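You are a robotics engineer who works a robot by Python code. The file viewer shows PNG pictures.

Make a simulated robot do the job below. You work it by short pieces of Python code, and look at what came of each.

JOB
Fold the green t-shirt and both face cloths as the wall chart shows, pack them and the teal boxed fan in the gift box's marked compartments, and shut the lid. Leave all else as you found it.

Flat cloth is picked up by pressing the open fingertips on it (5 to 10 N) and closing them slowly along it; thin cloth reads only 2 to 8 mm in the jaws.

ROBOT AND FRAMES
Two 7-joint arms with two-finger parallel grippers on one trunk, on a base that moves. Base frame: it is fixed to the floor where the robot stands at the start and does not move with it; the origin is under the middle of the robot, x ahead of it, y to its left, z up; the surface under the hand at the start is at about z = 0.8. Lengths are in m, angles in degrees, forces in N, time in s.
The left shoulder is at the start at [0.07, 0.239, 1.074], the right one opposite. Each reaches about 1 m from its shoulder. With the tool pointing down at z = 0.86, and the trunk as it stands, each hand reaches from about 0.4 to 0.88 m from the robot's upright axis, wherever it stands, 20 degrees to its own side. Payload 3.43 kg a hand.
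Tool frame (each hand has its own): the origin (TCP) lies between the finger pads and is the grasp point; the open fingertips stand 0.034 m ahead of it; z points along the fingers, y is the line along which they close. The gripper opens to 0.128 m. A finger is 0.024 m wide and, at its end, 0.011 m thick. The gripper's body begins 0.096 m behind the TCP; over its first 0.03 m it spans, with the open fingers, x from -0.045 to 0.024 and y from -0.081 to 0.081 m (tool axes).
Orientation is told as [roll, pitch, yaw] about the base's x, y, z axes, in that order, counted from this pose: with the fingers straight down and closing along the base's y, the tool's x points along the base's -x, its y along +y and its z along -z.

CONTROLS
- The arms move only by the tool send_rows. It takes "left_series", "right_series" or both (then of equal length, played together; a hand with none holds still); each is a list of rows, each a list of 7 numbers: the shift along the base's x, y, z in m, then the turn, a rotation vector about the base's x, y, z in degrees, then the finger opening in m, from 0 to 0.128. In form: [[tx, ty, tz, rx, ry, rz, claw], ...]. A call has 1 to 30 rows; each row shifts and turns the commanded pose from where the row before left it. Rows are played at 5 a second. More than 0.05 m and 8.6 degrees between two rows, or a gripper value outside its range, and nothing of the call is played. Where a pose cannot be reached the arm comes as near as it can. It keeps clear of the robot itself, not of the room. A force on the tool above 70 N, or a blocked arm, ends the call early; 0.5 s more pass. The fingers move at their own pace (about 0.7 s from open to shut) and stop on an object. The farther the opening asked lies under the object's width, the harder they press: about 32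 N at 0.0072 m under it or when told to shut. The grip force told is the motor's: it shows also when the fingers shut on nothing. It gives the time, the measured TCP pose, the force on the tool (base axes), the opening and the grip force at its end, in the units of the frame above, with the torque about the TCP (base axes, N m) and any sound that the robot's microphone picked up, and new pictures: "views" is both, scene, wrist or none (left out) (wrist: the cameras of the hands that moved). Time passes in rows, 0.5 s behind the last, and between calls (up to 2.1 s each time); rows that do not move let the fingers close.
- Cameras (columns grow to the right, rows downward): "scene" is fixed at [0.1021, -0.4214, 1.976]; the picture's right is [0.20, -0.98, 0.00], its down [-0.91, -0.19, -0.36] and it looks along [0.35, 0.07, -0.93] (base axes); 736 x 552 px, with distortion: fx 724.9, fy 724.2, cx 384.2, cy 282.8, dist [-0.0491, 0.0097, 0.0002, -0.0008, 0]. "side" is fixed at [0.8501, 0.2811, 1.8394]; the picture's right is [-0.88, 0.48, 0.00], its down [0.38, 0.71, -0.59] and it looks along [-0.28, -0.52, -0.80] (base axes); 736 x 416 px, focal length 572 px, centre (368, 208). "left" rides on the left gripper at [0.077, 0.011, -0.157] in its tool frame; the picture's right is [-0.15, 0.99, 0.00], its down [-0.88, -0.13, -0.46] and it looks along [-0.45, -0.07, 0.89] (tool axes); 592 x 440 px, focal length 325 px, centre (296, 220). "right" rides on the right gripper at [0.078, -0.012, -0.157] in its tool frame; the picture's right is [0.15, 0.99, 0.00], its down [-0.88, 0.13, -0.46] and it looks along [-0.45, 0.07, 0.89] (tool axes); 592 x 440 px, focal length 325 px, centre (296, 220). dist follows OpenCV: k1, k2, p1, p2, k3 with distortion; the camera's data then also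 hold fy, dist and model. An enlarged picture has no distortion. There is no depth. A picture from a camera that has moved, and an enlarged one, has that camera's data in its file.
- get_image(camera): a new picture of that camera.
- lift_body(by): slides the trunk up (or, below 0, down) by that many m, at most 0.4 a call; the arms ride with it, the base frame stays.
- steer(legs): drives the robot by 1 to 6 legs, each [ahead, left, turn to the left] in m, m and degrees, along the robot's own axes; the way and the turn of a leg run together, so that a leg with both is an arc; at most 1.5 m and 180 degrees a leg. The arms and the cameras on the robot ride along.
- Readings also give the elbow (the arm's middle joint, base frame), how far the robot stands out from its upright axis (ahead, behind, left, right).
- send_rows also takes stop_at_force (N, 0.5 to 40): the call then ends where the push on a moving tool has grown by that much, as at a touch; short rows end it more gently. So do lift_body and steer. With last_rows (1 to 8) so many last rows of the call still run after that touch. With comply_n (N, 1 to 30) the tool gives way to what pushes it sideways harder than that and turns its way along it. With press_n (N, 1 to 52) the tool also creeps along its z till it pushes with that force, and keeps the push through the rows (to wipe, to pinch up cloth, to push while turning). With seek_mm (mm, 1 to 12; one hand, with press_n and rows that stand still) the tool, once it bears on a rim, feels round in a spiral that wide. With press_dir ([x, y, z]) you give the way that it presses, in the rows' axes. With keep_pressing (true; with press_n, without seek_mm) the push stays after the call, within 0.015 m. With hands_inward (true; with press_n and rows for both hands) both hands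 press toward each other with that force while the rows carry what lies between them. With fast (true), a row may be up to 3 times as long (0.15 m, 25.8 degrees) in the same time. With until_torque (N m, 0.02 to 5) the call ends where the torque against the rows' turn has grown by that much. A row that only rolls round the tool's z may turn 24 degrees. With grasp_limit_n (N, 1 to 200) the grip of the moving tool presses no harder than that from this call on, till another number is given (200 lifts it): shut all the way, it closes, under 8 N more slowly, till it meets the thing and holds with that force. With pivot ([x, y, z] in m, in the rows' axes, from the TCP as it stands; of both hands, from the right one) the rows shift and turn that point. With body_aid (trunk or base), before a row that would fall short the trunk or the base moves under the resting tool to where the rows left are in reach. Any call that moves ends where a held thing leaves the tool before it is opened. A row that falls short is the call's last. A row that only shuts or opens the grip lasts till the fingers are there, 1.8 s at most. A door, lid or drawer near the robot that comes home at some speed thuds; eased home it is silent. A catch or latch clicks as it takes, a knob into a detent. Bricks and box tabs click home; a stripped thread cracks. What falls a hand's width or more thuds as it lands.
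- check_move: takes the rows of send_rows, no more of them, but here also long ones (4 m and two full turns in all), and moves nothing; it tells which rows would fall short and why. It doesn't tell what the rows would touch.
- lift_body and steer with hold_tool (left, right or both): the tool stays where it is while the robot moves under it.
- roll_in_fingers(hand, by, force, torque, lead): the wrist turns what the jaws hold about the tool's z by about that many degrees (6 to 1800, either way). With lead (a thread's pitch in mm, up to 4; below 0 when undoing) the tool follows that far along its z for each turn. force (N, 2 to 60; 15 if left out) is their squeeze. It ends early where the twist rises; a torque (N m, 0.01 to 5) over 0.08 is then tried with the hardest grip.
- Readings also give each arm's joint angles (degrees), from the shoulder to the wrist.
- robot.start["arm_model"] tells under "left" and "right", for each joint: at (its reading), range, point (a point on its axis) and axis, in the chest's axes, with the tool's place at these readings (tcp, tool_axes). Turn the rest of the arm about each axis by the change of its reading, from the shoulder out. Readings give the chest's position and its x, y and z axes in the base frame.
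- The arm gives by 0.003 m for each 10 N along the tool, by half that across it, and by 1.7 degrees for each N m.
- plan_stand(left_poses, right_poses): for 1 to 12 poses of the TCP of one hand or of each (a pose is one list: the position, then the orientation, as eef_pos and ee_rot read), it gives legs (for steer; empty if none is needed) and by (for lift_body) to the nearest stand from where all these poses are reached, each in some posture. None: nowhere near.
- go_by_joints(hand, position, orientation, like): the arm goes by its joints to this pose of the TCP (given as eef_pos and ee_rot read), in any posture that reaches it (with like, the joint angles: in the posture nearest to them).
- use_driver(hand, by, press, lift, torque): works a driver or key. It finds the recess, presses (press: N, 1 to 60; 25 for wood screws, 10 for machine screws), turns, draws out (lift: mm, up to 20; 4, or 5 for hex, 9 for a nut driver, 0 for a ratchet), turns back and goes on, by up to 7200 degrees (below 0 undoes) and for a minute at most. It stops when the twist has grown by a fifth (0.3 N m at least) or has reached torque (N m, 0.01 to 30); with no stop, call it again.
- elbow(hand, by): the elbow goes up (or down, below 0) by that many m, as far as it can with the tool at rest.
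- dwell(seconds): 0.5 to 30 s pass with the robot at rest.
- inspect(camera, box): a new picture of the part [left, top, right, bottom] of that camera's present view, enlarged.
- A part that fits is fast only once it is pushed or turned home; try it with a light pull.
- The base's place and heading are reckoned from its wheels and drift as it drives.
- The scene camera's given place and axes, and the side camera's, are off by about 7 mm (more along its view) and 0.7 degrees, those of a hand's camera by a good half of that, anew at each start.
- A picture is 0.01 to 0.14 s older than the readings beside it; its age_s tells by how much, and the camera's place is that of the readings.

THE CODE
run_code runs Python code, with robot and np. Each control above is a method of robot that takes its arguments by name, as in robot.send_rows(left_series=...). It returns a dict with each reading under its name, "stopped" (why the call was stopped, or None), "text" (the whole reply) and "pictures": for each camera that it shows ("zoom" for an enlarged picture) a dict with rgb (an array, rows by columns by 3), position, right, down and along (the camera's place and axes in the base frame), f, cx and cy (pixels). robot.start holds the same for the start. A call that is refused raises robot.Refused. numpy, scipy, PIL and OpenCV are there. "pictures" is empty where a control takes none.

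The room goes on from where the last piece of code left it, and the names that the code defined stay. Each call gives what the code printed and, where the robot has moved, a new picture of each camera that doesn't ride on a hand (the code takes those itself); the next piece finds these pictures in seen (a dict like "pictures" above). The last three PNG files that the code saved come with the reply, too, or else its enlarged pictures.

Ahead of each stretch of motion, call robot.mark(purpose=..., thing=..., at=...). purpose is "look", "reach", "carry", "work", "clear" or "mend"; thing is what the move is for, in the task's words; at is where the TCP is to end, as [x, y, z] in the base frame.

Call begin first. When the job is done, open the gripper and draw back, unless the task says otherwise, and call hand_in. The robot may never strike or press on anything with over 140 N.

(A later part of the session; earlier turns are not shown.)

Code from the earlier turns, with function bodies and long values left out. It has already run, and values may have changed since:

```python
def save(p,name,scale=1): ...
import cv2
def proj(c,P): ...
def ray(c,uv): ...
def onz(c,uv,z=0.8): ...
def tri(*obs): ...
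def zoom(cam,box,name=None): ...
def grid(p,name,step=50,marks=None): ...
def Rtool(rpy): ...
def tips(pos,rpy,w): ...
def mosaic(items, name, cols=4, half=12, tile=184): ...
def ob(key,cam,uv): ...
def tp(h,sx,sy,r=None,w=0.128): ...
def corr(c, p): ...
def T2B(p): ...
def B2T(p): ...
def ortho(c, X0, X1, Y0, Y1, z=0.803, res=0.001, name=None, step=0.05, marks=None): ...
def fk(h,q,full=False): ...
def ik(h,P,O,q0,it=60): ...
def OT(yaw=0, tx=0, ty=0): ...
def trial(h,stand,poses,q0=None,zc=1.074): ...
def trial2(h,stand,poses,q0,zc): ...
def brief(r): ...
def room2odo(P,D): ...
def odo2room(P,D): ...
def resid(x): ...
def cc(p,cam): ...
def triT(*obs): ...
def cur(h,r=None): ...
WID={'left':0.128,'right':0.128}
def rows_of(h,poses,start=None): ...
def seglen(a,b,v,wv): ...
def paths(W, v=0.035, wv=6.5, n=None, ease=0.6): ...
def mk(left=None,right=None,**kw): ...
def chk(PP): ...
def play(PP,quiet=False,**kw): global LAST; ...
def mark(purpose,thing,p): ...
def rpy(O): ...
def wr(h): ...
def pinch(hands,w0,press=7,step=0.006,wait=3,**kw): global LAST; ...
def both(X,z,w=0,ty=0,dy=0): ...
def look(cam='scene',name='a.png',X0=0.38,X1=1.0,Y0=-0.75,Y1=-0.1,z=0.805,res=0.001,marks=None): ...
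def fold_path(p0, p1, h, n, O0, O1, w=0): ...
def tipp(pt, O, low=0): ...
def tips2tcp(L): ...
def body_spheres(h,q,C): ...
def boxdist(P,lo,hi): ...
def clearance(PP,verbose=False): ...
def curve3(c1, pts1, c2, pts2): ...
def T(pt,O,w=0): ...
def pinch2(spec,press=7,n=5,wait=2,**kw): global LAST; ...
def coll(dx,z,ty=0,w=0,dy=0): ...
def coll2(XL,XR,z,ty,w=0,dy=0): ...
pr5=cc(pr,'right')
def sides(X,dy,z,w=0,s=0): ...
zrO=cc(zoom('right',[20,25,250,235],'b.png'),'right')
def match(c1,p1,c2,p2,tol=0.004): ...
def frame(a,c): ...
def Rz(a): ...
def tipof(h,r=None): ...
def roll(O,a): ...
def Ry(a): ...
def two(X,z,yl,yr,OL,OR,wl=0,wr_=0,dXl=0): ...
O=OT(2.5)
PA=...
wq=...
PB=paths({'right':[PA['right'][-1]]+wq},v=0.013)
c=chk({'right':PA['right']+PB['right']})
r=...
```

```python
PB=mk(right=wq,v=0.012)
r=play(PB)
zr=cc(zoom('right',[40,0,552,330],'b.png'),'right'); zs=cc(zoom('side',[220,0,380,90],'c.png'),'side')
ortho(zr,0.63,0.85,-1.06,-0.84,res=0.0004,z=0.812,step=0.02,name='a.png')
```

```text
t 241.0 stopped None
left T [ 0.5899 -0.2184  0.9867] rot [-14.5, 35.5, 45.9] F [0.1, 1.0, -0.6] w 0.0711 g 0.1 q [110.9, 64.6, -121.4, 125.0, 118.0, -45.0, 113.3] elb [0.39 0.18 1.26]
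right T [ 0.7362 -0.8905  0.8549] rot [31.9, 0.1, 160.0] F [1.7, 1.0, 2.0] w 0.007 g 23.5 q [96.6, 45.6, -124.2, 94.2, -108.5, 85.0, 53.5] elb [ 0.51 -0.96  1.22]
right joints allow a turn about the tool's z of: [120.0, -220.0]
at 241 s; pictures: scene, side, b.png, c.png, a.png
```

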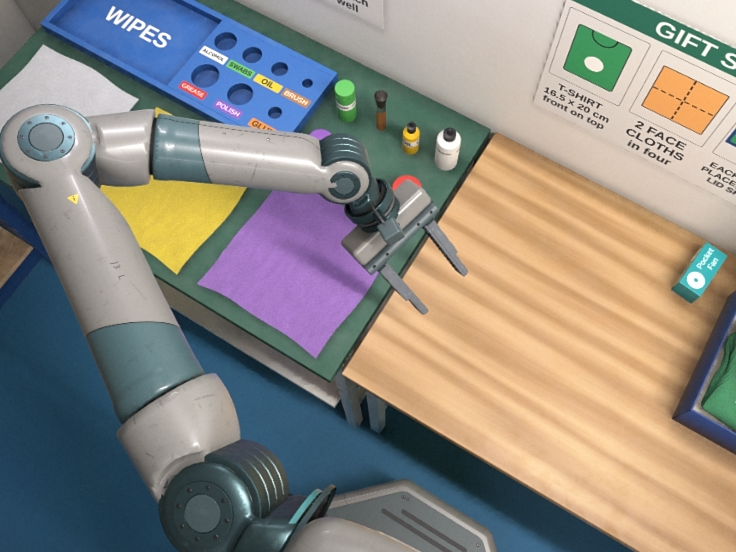

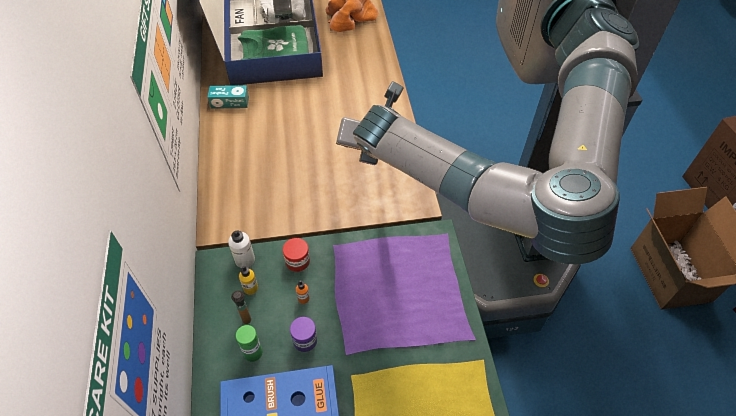

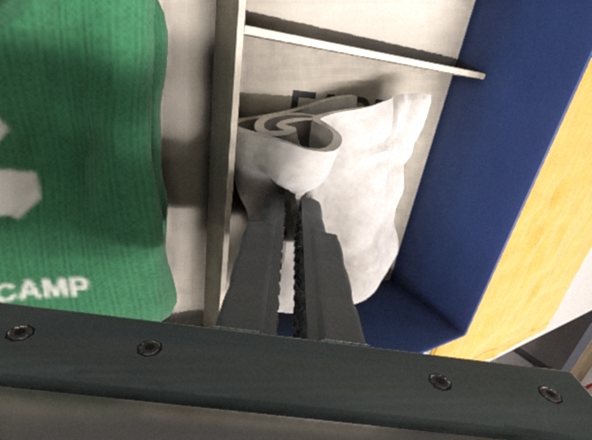

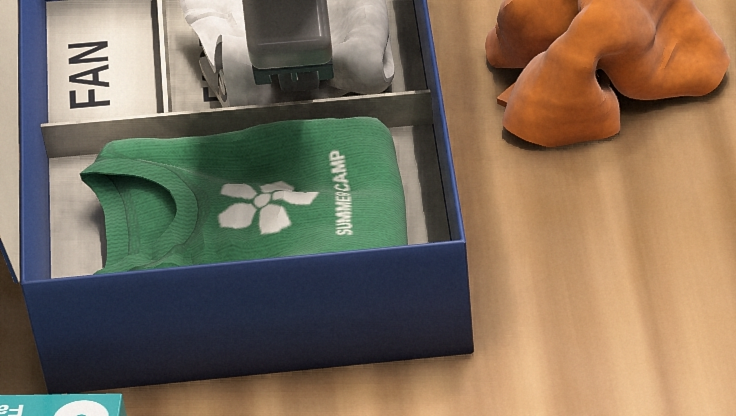

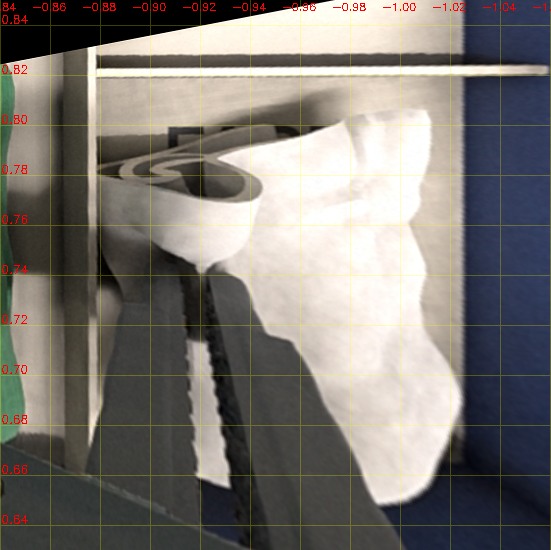

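```python
PA=mk(right=[T([0.737,-0.93,0.875],OT(-180,-26)),T([0.737,-0.975,0.925],OT(-180,-16)),T([0.737,-1.018,0.932],OT(-180,-10)),T([0.737,-1.02,0.915],OT(-180,-10))],v=0.018)
clearance(PA); c=chk(PA)
if 'every row' in c['text']:
    mark('mend','white face cloth',T([0.737,-0.903,0.826],OT(-180,-32))[0])
    r=play(PA)
    zr=cc(zoom('right',[80,0,512,320],'b.png'),'right'); zs=cc(zoom('side',[220,0,343,70],'c.png'),'side')
```

```text
{'box right': (0.016, 0)} end q [ 111.   65. -121.  125.  118.  -45.  113.] [ 105.   62. -117.   81.  -90.   80.   18.]
12 rows: every row is in reach
t 243.9 stopped None
left T [ 0.5902 -0.2194  0.9869] rot [-14.4, 35.4, 45.9] F [0.5, 1.3, -0.6] w 0.0711 g 0.1 q [110.8, 64.6, -121.4, 124.9, 118.0, -45.0, 113.3] elb [0.39 0.18 1.26]
right T [ 0.7367 -1.0147  0.9472] rot [10.2, 0.2, 160.5] F [0.9, 0.2, -0.6] w 0.0068 g 23.0 q [104.7, 63.0, -116.1, 82.3, -91.6, 80.9, 18.7] elb [ 0.41 -1.04  1.25]
right joints allow a turn about the tool's z of: [150.0, -190.0]
at 244 s; pictures: scene, side, b.png, c.png
```

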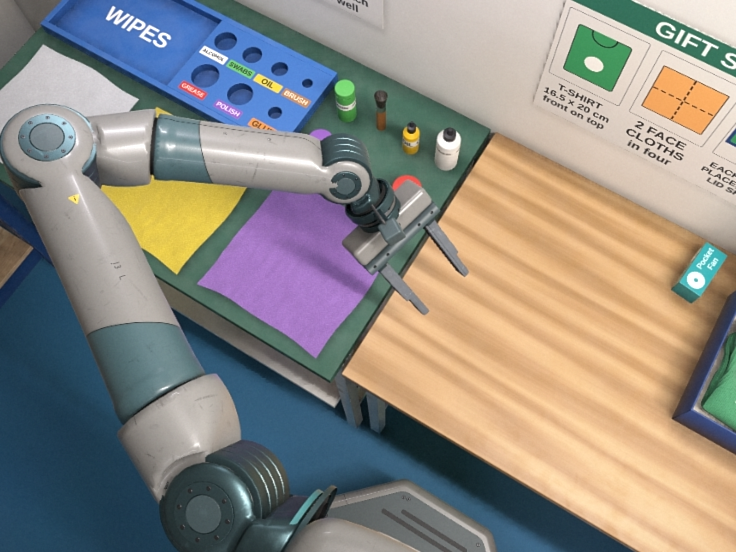

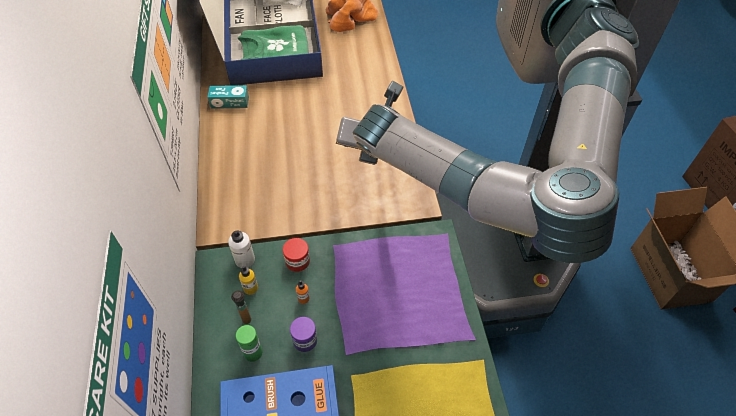

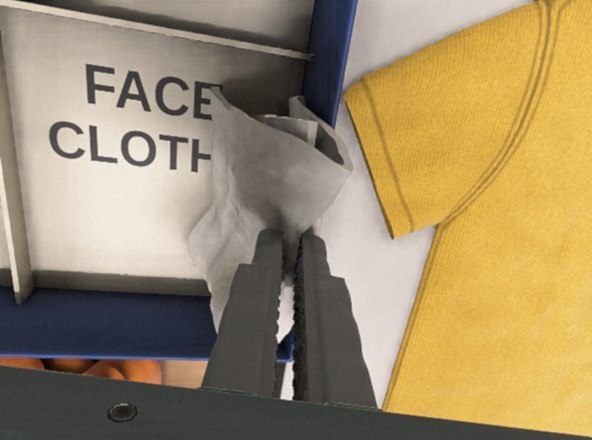

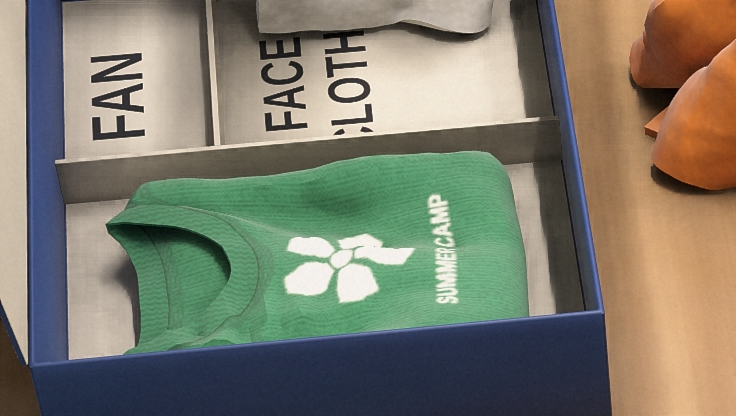

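```python
for uv in [(260,32),(350,30),(400,23),(470,33),(490,28)]: print(uv,B2T(onz(zs,uv,0.806)),B2T(onz(zs,uv,0.815)))
print('far corner',triT((zs,(260,32)),(zr,(211,86))))
print('near corner',triT((zs,(470,33)),(zr,(190,245))))
```

```text
(260, 32) [ 0.7972 -0.9932  0.806 ] [ 0.7964 -0.9797  0.815 ]
(350, 30) [ 0.7516 -0.9883  0.806 ] [ 0.7512 -0.9749  0.815 ]
(400, 23) [ 0.7259 -0.9907  0.806 ] [ 0.7257 -0.9772  0.815 ]
(470, 33) [ 0.691  -0.9769  0.806 ] [ 0.6912 -0.9636  0.815 ]
(490, 28) [ 0.6806 -0.9798  0.806 ] [ 0.6808 -0.9664  0.815 ]
far corner (array([ 0.7974, -0.9822,  0.8133]), [0.0009, 0.0009])
near corner (array([ 0.6938, -0.9755,  0.8054]), [0.003, 0.003])
at 244 s; pictures: none, as the robot has not moved
```

```python
Y=lambda a:OT(-180,a)
wp=[T([0.737,-1.02,0.985],Y(-10)),T([0.737,-1.045,1.012],Y(-10)),T([0.737,-1.085,0.995],Y(-12)),T([0.737,-1.08,0.955],Y(-16)),T([0.737,-1.03,0.925],Y(-24)),T([0.737,-0.99,0.885],Y(-29)),T([0.737,-0.952,0.848],Y(-32)),T([0.737,-0.914,0.828],Y(-33))]
PA=mk(right=wp,v=0.018)
clearance(PA); c=chk(PA)
if 'every row' in c['text']:
    r=play(PA)
    zr=cc(zoom('right',[40,0,552,330],'b.png'),'right'); zs=cc(zoom('side',[220,0,343,70],'c.png'),'side')
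    ortho(zr,0.63,0.85,-1.06,-0.84,res=0.0004,z=0.812,step=0.02,name='a.png')
```

```text
{'box right': (0.006, 24)} end q [ 111.   65. -121.  125.  118.  -45.  113.] [  95.   45. -123.   93. -110.   86.   52.]
25 rows: every row is in reach
t 249.9 stopped None
left T [ 0.59   -0.2188  0.9868] rot [-14.4, 35.5, 45.9] F [0.3, 1.2, -0.7] w 0.0711 g 0.0 q [110.9, 64.6, -121.4, 125.0, 118.0, -45.1, 113.4] elb [0.39 0.18 1.26]
right T [ 0.7368 -0.8958  0.8567] rot [32.8, -0.2, 159.9] F [0.8, -0.2, -1.4] w 0.0064 g 28.5 q [96.7, 45.5, -124.4, 93.8, -108.7, 85.6, 53.3] elb [ 0.51 -0.96  1.22]
right joints allow a turn about the tool's z of: [120.0, -220.0]
at 250 s; pictures: scene, side, b.png, c.png, a.png
```

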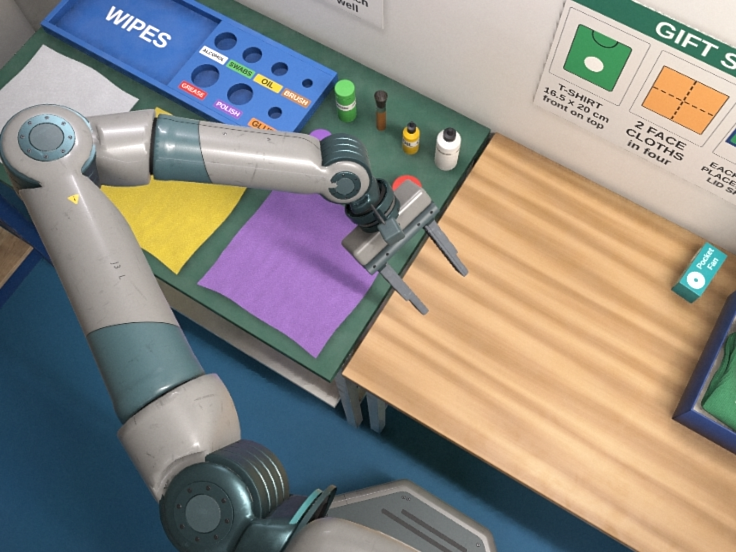

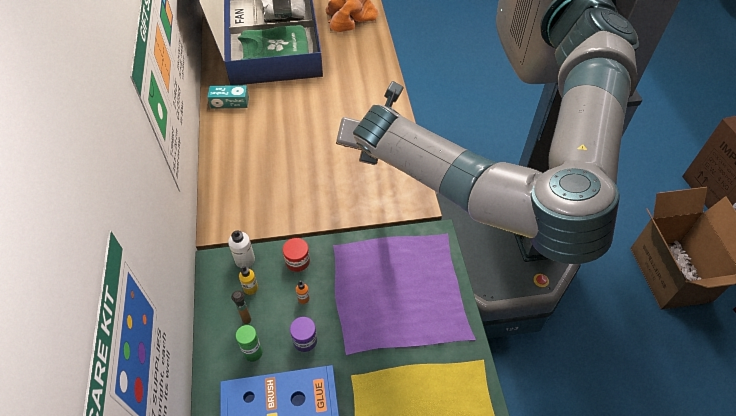

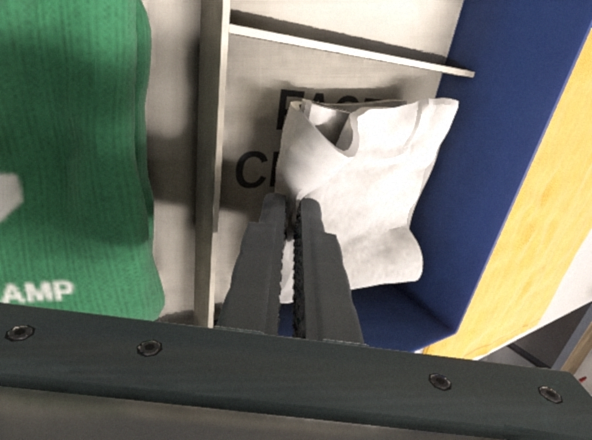

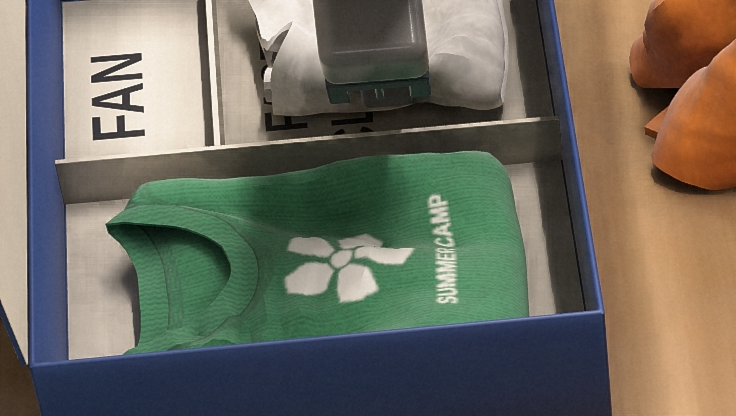

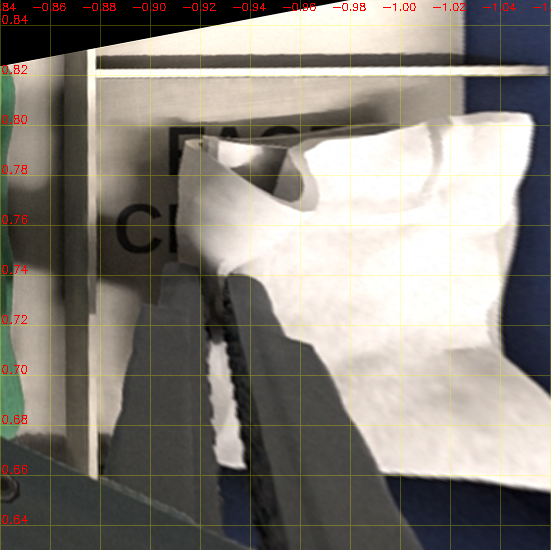

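```python
Of=Y(-33); up=Of[:,1]*np.sign(Of[2,1]); t0=np.array([0.737,-0.903,0.823])
P1={'right':[T([0.737,-0.909,0.825],Of),T(t0,Of)]}
seq=[(0.0,0.014),(0.002,0.022),(0.010,0.026),(0.024,0.026),(0.042,0.026)]
P2={'right':[T(t0+up*(w-0.007)/2-d*Of[:,2],Of,w) for d,w in seq]}
P3=paths({'right':[P2['right'][-1],T([0.737,-0.885,0.89],Y(-22),0.05),T([0.737,-0.93,0.905],Y(-5),0.08)]},v=0.025,ease=0.3)
PA={'right':P1['right']+P2['right']+P3['right']}
clearance(PA)
mark('clear','white face cloth',P3['right'][-1][0])
r=play(PA)
zr=cc(zoom('right',[80,0,512,320],'b.png'),'right'); zs=cc(zoom('side',[220,0,343,70],'c.png'),'side')
ortho(zr,0.63,0.85,-1.06,-0.84,res=0.0004,z=0.818,step=0.02,name='a.png')
```

```text
{'box right': (0.001, 1)} end q [ 111.   65. -121.  125.  118.  -45.  113.] [ 102.   59. -114.   88.  -87.   79.   27.]
t 252.9 stopped None
left T [ 0.5903 -0.219   0.9868] rot [-14.4, 35.5, 45.9] F [0.3, 0.6, -0.5] w 0.0711 g 0.1 q [110.9, 64.6, -121.3, 124.9, 118.1, -45.1, 113.3] elb [0.39 0.18 1.26]
right T [ 0.7373 -0.927   0.9387] rot [5.1, 0.2, 160.5] F [0.3, 0.6, 0.0] w 0.0796 g 0.0 q [103.0, 60.3, -113.8, 89.3, -88.1, 79.7, 27.9] elb [ 0.42 -1.03  1.24]
right joints allow a turn about the tool's z of: [140.0, -200.0]
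at 253 s; pictures: scene, side, b.png, c.png, a.png
```

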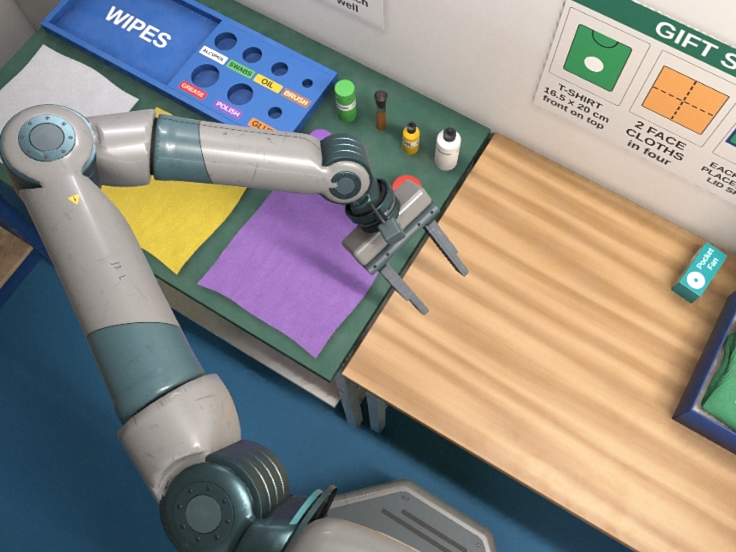

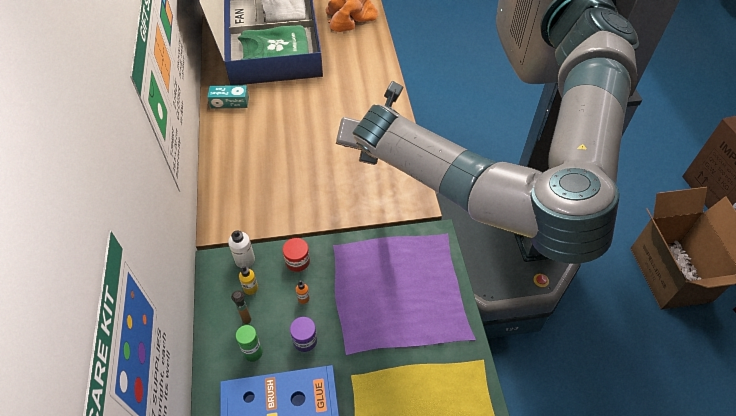

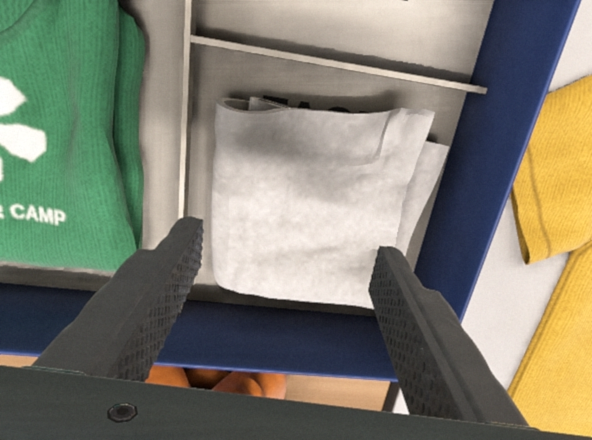

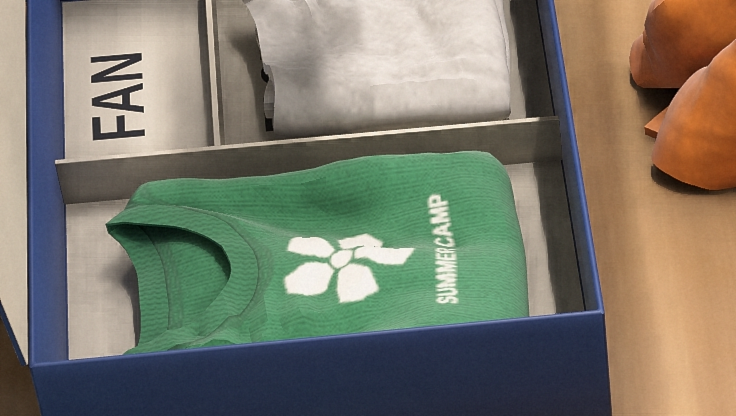

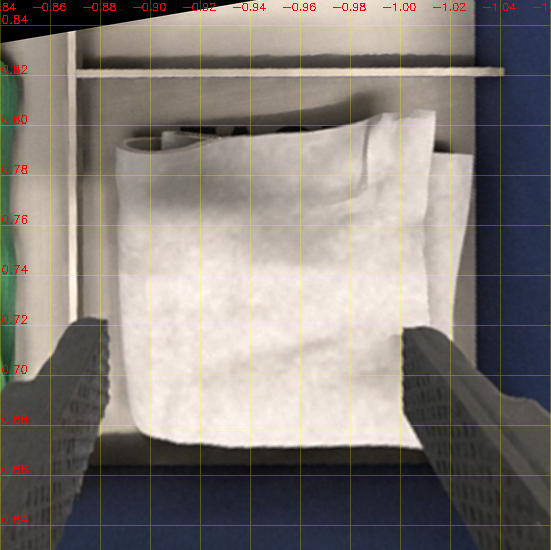

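```python
O=OT(-90)
PA=mk(right=[T([0.735,-0.915,0.885],OT(-125),0.075),T([0.734,-0.905,0.85],O,0.075),T([0.734,-0.905,0.820],O,0.075)],v=0.02,wv=8.2)
clearance(PA); c=chk(PA)
if 'every row' in c['text']:
    mark('work','white face cloth',PA['right'][-1][0])
    r=play(PA,quiet=True)
    r=robot.send_rows(right_series=[[0,0,0,0,0,0,0.075]]*3,press_n=10); LAST=r; brief(r)
    PA=mk(right=[T([0.733,-0.905,0.87],O,0.08),T([0.71,-0.905,0.925],OT(-80),0.10)],v=0.03)
    mark('clear','white face cloth',PA['right'][-1][0])
    r=play(PA,quiet=True)
    zr=cc(zoom('right',[80,0,512,320],'b.png'),'right')
    ortho(zr,0.63,0.85,-1.06,-0.84,res=0.0004,z=0.816,step=0.02,name='a.png')
    PA=mk(right=[T([0.62,-0.905,0.935],OT(-50),0.115),T([0.555,-0.905,0.925],OT(-20),0.118)],left=[T([0.60,-0.30,0.965],roll(OT(90,-48),-90),0.07),T([0.62,-0.34,0.97],OT(-90,-60),0.07)],v=0.03,wv=8.2)
    clearance(PA); c=chk(PA)
```

```text
{'box right': (0.053, 13)} end q [ 111.   65. -121.  125.  118.  -45.  113.] [  93.   59. -113.   86.  -87.   70.  -63.]
14 rows: every row is in reach
t 257.6 stopped None
left T [ 0.5899 -0.2187  0.9868] rot [-14.5, 35.5, 45.9] F [0.3, 0.9, -0.3] w 0.0711 g 0.1 q [110.9, 64.6, -121.3, 124.9, 118.1, -45.1, 113.3] elb [0.39 0.18 1.26]
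right T [ 0.7336 -0.905   0.8514] rot [0.0, 0.0, -109.9] F [0.0, 0.4, 4.8] w 0.0757 g 0.1 q [93.1, 59.2, -112.9, 87.3, -87.4, 69.6, -62.3] elb [ 0.43 -1.02  1.2 ]
{} end q [ 74.  60. -85. 119. 124. -39. -55.] [ 109.   82. -112.  122.  -89.   86. -121.]
21 rows: every row is in reach
at 259 s; pictures: scene, side, b.png, a.png
```

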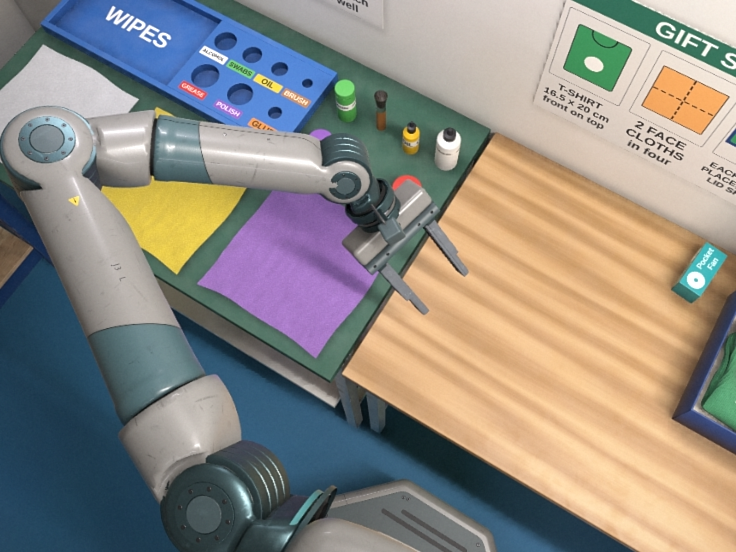

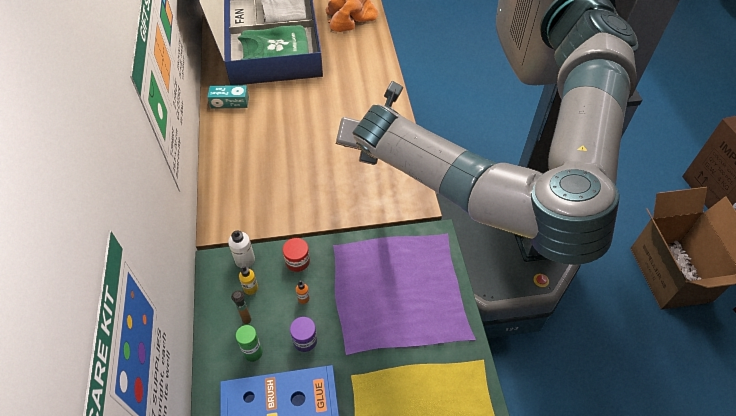

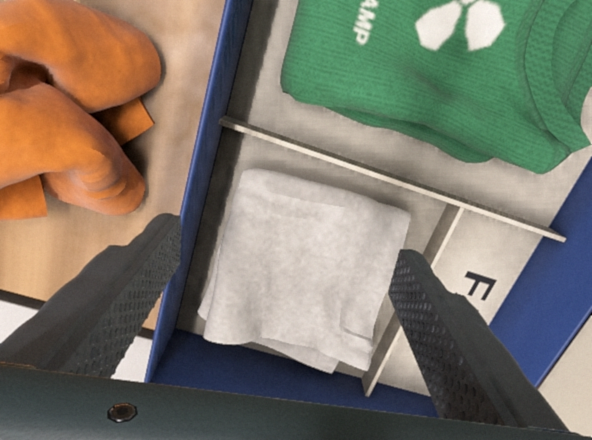

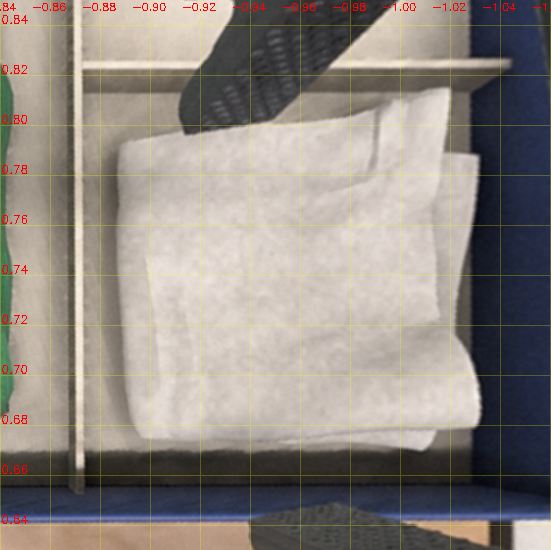

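```python
zrO1=zr; prO1=wr('right')
print('c1',B2T(onz(zr,(155,125),0.803)),'c2',B2T(onz(zr,(46,216),0.803)))
mark('reach','orange face cloth',PA['right'][-1][0])
r=play(PA)
prO2=wr('right'); zrO2=cc(zoom('right',[150,0,450,240],'b.png'),'right'); save(prO1,'c.png')
zsO=cc(zoom('side',[300,0,423,70],'a.png'),'side')
```

```text
c1 [ 0.6124 -0.8892  0.803 ] c2 [ 0.5495 -0.9744  0.803 ]
t 263.9 stopped None
left T [ 0.6191 -0.3105  0.9867] rot [-0.4, -59.8, -109.6] F [0.0, 1.0, -0.7] w 0.0711 g 0.1 q [73.8, 60.3, -85.4, 119.3, 123.6, -39.2, -54.9] elb [0.42 0.16 1.14]
right T [ 0.5544 -0.9055  0.9587] rot [-0.1, -0.1, -39.9] F [0.3, 0.1, -0.6] w 0.1186 g 0.1 q [107.5, 83.1, -110.3, 122.8, -90.2, 86.3, -120.3] elb [ 0.27 -1.09  1.22]
left joints allow a turn about the tool's z of: [130.0, -260.0]
right joints allow a turn about the tool's z of: [290.0, -50.0]
at 264 s; pictures: scene, side, b.png, c.png, a.png
```

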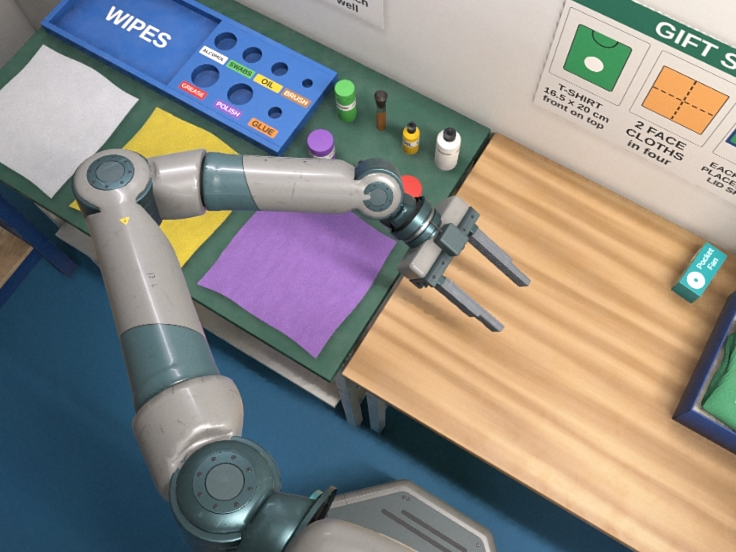

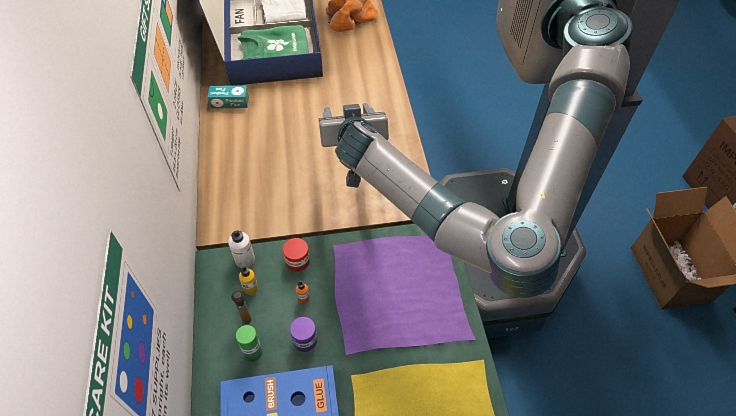

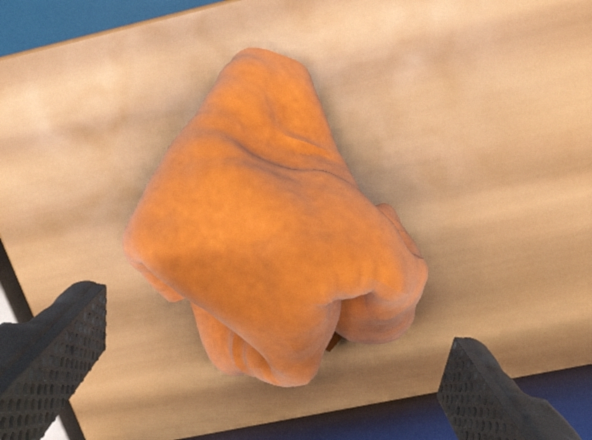

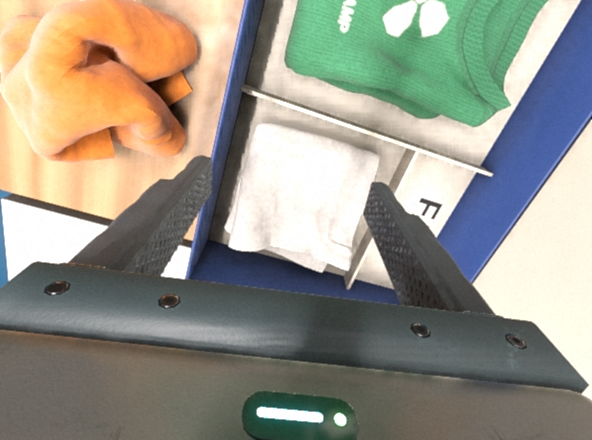

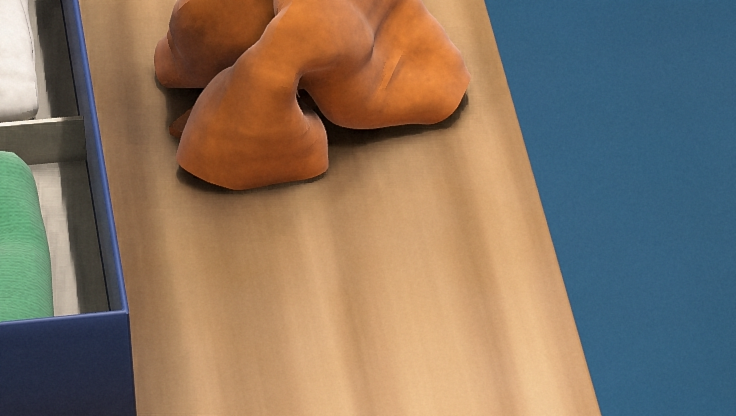

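```python
def omask(c):
    hsv=cv2.cvtColor(c['rgb'],cv2.COLOR_RGB2HSV).astype(int); rgb=c['rgb'].astype(int)
    m=(hsv[...,0]<20)&(hsv[...,1]>125)&(rgb[...,0]>60)
    finger=(hsv[...,1]<50)&(hsv[...,2]<130)
    return cv2.dilate(cv2.morphologyEx((m|finger).astype(np.uint8),cv2.MORPH_CLOSE,np.ones((5,5))),np.ones((3,3)))>0
Xs=np.arange(0.44,0.65,0.003); Ys=np.arange(-0.82,-1.0,-0.003); Zs=np.arange(0.8,0.91,0.003)
G=np.stack(np.meshgrid(Xs,Ys,Zs,indexing='ij'),-1); occ=np.ones(G.shape[:3],bool)
for c in (prO1,zrO2,pr5,zrO,zsO):
    m=omask(c); uv=np.nan_to_num(proj(c,T2B(G)),nan=-1); u=np.round(uv[...,0]).astype(int); v=np.round(uv[...,1]).astype(int)
    ins=(u>=0)&(v>=0)&(u<m.shape[1])&(v<m.shape[0])
    occ&=(~ins)|m[np.clip(v,0,m.shape[0]-1),np.clip(u,0,m.shape[1]-1)]
H=(occ*(Zs-0.8)).max(2)
print('     ',' '.join('%4d'%round(y*1000) for y in Ys[::4]))
for i in range(len(Xs)-1,-1,-4): print('%.3f'%Xs[i],' '.join('%4d'%round(h*1000) for h in H[i,::4]))
print(triT((zrO2,(338,300)),(prO1,(92,48))),triT((zrO2,(338,300)),(zsO,(275,12))))
ortho(zrO2,0.44,0.66,-1.0,-0.80,z=0.86,res=0.0004,step=0.02,name='a.png'); ortho(prO1,0.44,0.66,-1.0,-0.80,z=0.86,res=0.0004,step=0.02,name='b.png')
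```

```text
-820 -832 -844 -856 -868 -880 -892 -904 -916 -928 -940 -952 -964 -976 -988 -1000
0.647    0    0    0    0    0    0    0    0    0    0    0    0   21   18    0    0
0.635    0    0    0    0    0    0    0    0    0    0    0   42   42   39   42   42
0.623    0    0    0    0    0    0    0    0   63   60    0   63   60   60   60   60
0.611   81    0   81   81    0   84   84   81   84   21    9    0   81   78   81   78
0.599  102  102   99  102   96  105  102  102  105   42   30   15    0   99  102   99
0.587    0    0    0   27   30   42   42   78   78   66   30    6    0    0    0    0
0.575    0    0   24   42   60   69   63  102   99   90   78    0    0    0    0    0
0.563    0    0   42   72   87   90   84  108  108   72   60   39    0    0    0    0
0.551    0    0   45   81   93  105  105   93   87   84   72   54   39    0    0    0
0.539    0    0    0   60   75  108   90   81   69   72   60   69   54   12    0    0
0.527    0    0    0   90  108  108  108  108  108   48   51   54   57    0    0    0
0.515    0    0    0    0  108  108  108  108  108  102   30  108   33    0    0    0
0.503    0    0    0    0    0  108  108  108   99   84    9   12    0    0    0    0
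0.491    0    0    0    0    0  108  108   93   75    6    0    0    0    0    0    0
0.479    0    0    0    0    0   75   84   66   48    0    0    0    0    0    0    0
0.467    0    0    0    0    0    0   33   27    0    0    0    0    0    0    0    0
0.455    0    0    0    0    0    0    0    0    0    0    0    0    0    0    0    0
0.443    0    0    0    0    0    0    0    0    0    0    0    0    0    0    0    0
(array([ 0.5598, -0.8768,  0.868 ]), [0.0052, 0.0052]) (array([ 0.5584, -0.8813,  0.8697]), [0.002, 0.002])
at 264 s; pictures: a.png, b.png
```

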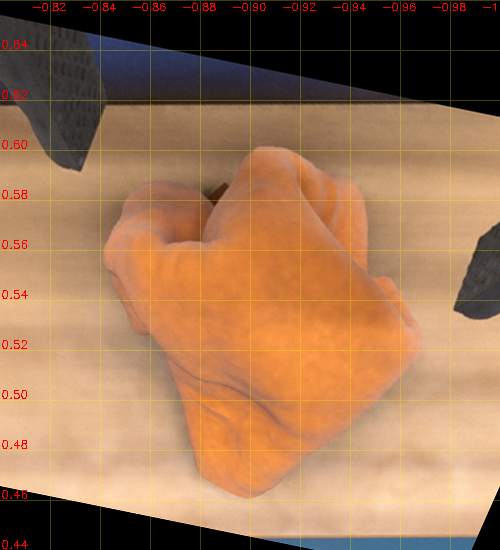

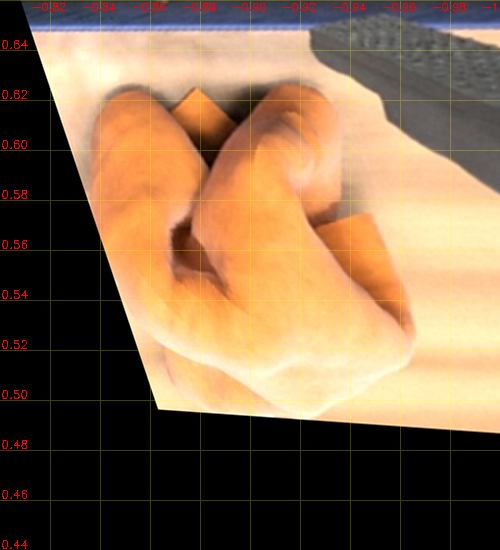

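```python
O=OT(-5)
PA=mk(right=[T([0.575,-0.907,0.888],O,0.066),T([0.576,-0.907,0.846],O,0.062)],v=0.02)
cl=[T([0.576,-0.907,0.846],O,w) for w in(0.048,0.034,0.02,0.0)]
PA['right']+=cl
clearance(PA)
mark('reach','orange face cloth',cl[-1][0])
r=play(PA,grasp_limit_n=12)
if r['right_width']>0.0015:
    PA=mk(right=[T([0.565,-0.90,0.95],O),T([0.575,-0.74,1.12],OT(-30)),T([0.63,-0.53,1.16],OT(-60))],v=0.028)
    clearance(PA); c=chk(PA)
    if 'every row' in c['text']:
        mark('carry','orange face cloth',PA['right'][-1][0])
        r=play(PA,quiet=True); LAST=robot.dwell(seconds=2); brief(LAST)
        zl=cc(zoom('left',[220,150,460,320],'a.png'),'left')
        zc=cc(zoom('scene',[590,290,736,440],'b.png'),'scene')
        zs=cc(zoom('side',[260,0,420,90],'c.png'),'side')
```

```text
{} end q [ 74.  60. -85. 119. 124. -39. -55.] [  99.   78. -116.  117.  -96.   74. -136.]
t 276.8 stopped None
left T [ 0.6191 -0.3105  0.9867] rot [-0.4, -59.8, -109.5] F [0.1, 1.2, -1.1] w 0.0711 g 0.1 q [73.8, 60.3, -85.4, 119.3, 123.6, -39.1, -54.9] elb [0.42 0.16 1.14]
right T [ 0.5759 -0.907   0.8794] rot [0.0, 0.4, -24.7] F [0.6, 0.1, -0.5] w 0.0121 g 11.1 q [97.3, 79.0, -112.8, 117.2, -95.9, 75.6, -136.2] elb [ 0.3  -1.09  1.2 ]
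right joints allow a turn about the tool's z of: [300.0, -30.0]
{} end q [ 74.  60. -85. 119. 124. -39. -55.] [123.  29. -99. 106. -60.  89. -45.]
22 rows: every row is in reach
t 284.9 stopped None
left T [ 0.6194 -0.3099  0.9865] rot [-0.4, -59.9, -109.5] F [0.0, 0.8, -1.0] w 0.0711 g 0.0 q [73.8, 60.3, -85.4, 119.4, 123.4, -39.0, -54.7] elb [0.42 0.16 1.14]
right T [ 0.6303 -0.5302  1.194 ] rot [-0.1, -0.3, -79.7] F [0.3, 0.4, -0.7] w 0.0108 g 10.8 q [125.7, 28.7, -101.0, 107.0, -58.8, 88.2, -45.2] elb [ 0.51 -0.85  1.43]
at 285 s; pictures: scene, side, a.png, b.png, c.png
```

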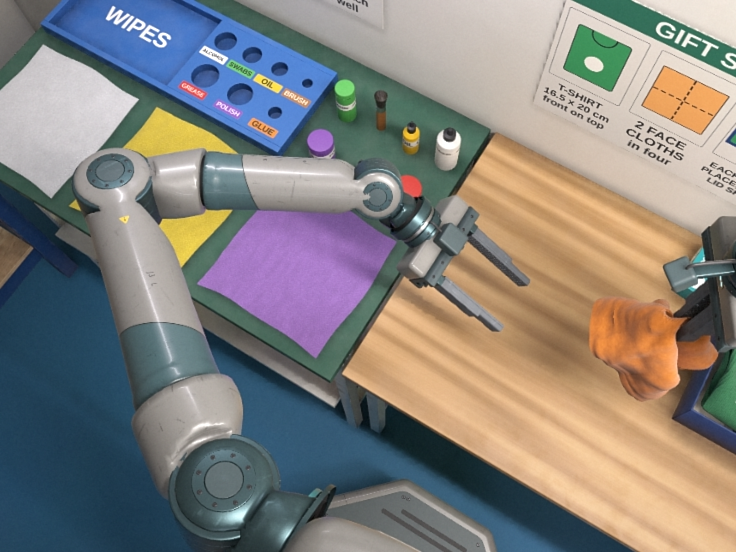

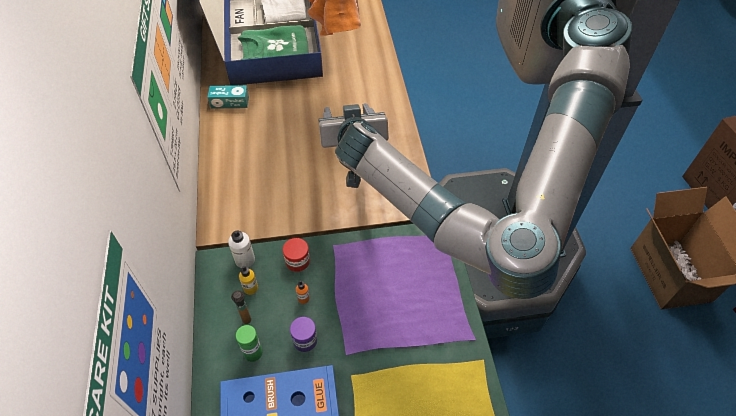

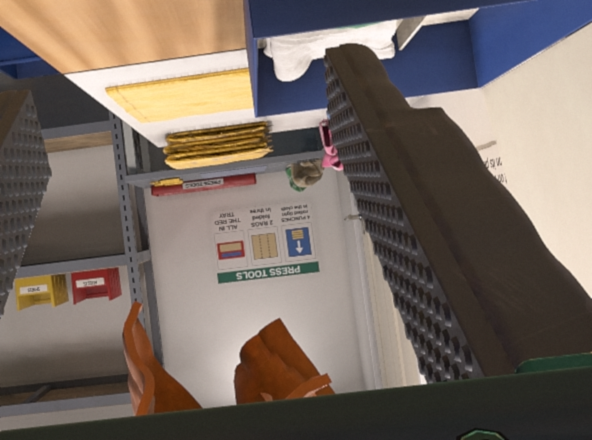

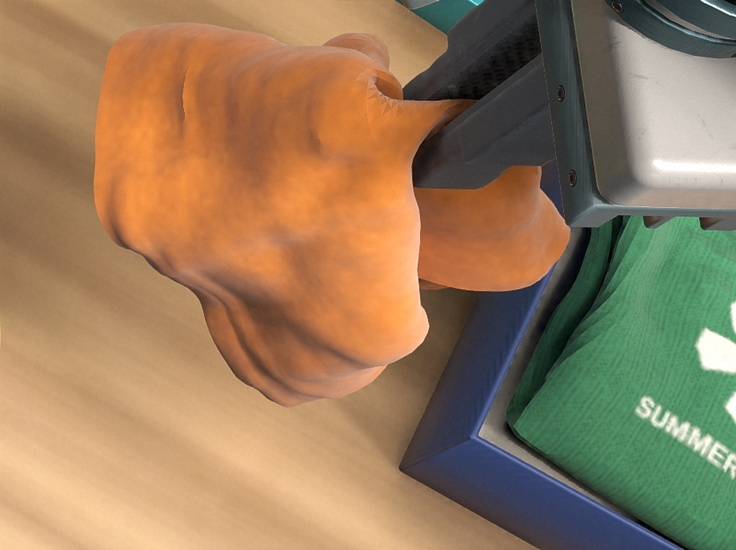

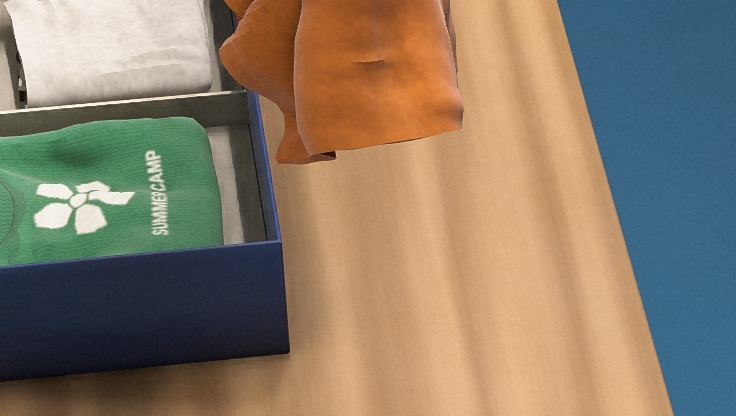

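```python
from PIL import Image
ps=robot.get_image(camera='scene')['pictures']['scene']
pd=robot.get_image(camera='side')['pictures']['side']
Image.fromarray(ps['rgb']).save('/tmp/a_scene.png'); Image.fromarray(pd['rgb']).save('/tmp/a_side.png')
pl=robot.get_image(camera='left')['pictures']['left']; Image.fromarray(pl['rgb']).save('/tmp/a_left.png')
print(tipof('left'),tipof('right'))
```

```text
[ 0.6193 -0.3393  0.9694] [ 0.6303 -0.5304  1.16  ]
at 285 s; pictures: a_scene.png, a_side.png, a_left.png
```

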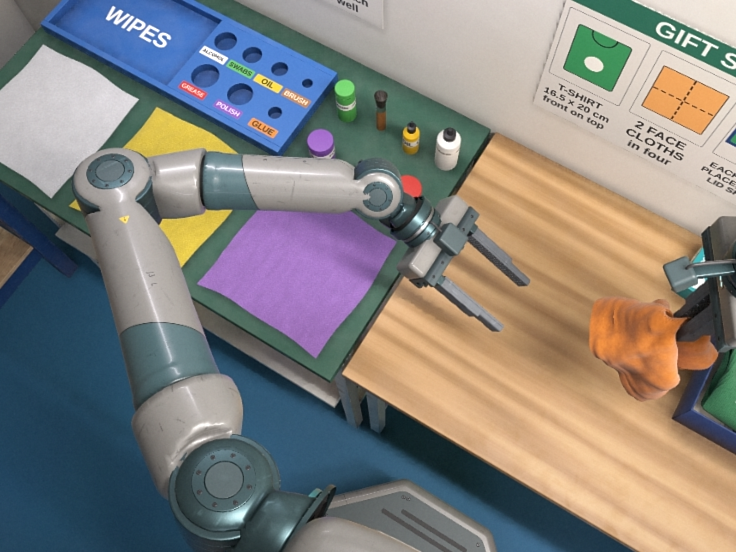

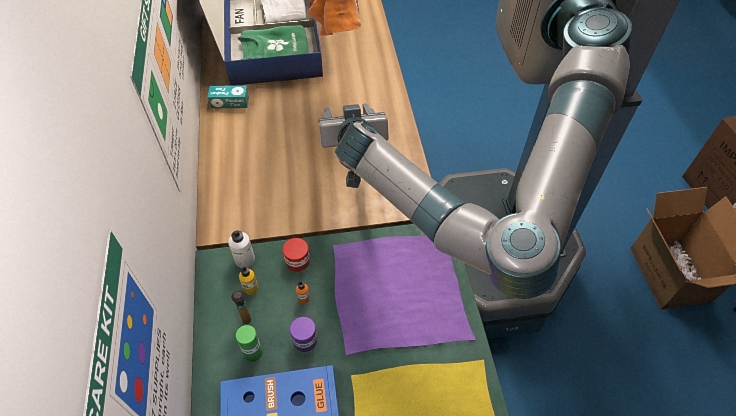

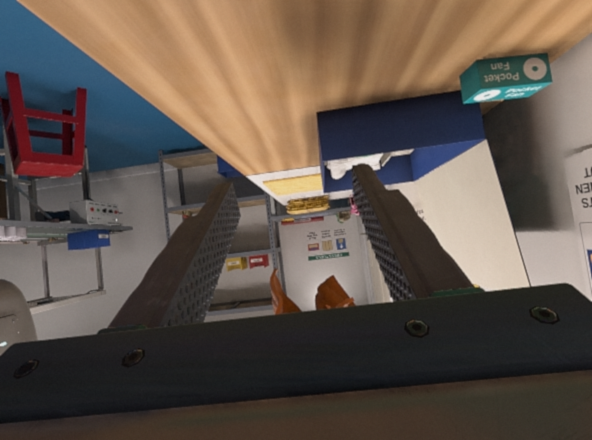

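```python
zc=cc(zoom('scene',[570,275,736,410]),'scene'); grid(zc,'zc.png')
zs=cc(zoom('side',[290,0,380,52]),'side'); grid(zs,'zs.png')
zr=wr('right'); grid(zr,'zr.png')
```

```text
at 285 s; pictures: zc.png, zs.png, zr.png
```

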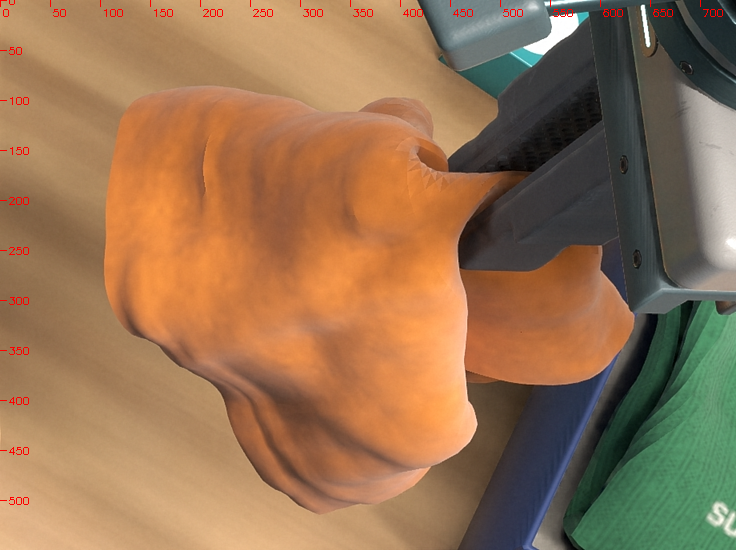

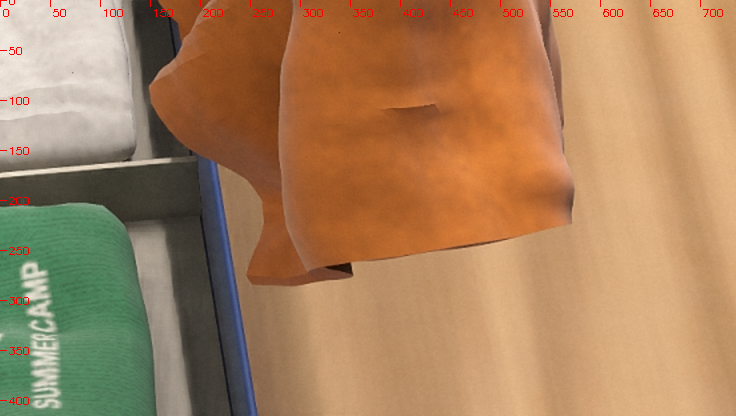

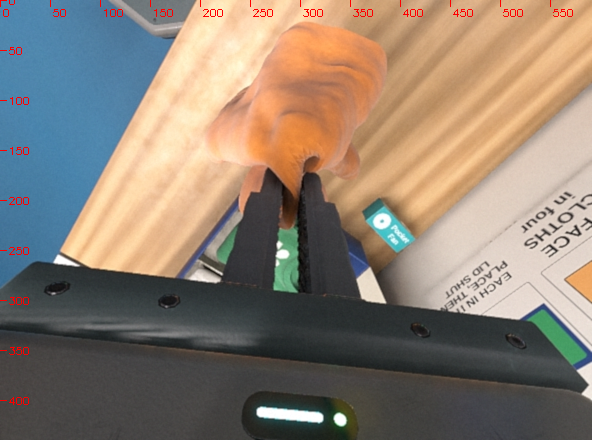

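```python
zl=cc(zoom('left',[250,255,370,330]),'left'); grid(zl,'zl.png')
print(zl['rgb'].shape)
print(B2T(zl['position']),B2T(zs['position']),B2T(zc['position']))
```

```text
(440, 592, 3)
[ 0.6328 -0.1404  0.9971] [0.705  0.5598 1.8417] [ 0.2373 -0.3609  1.978 ]
at 285 s; pictures: zl.png
```

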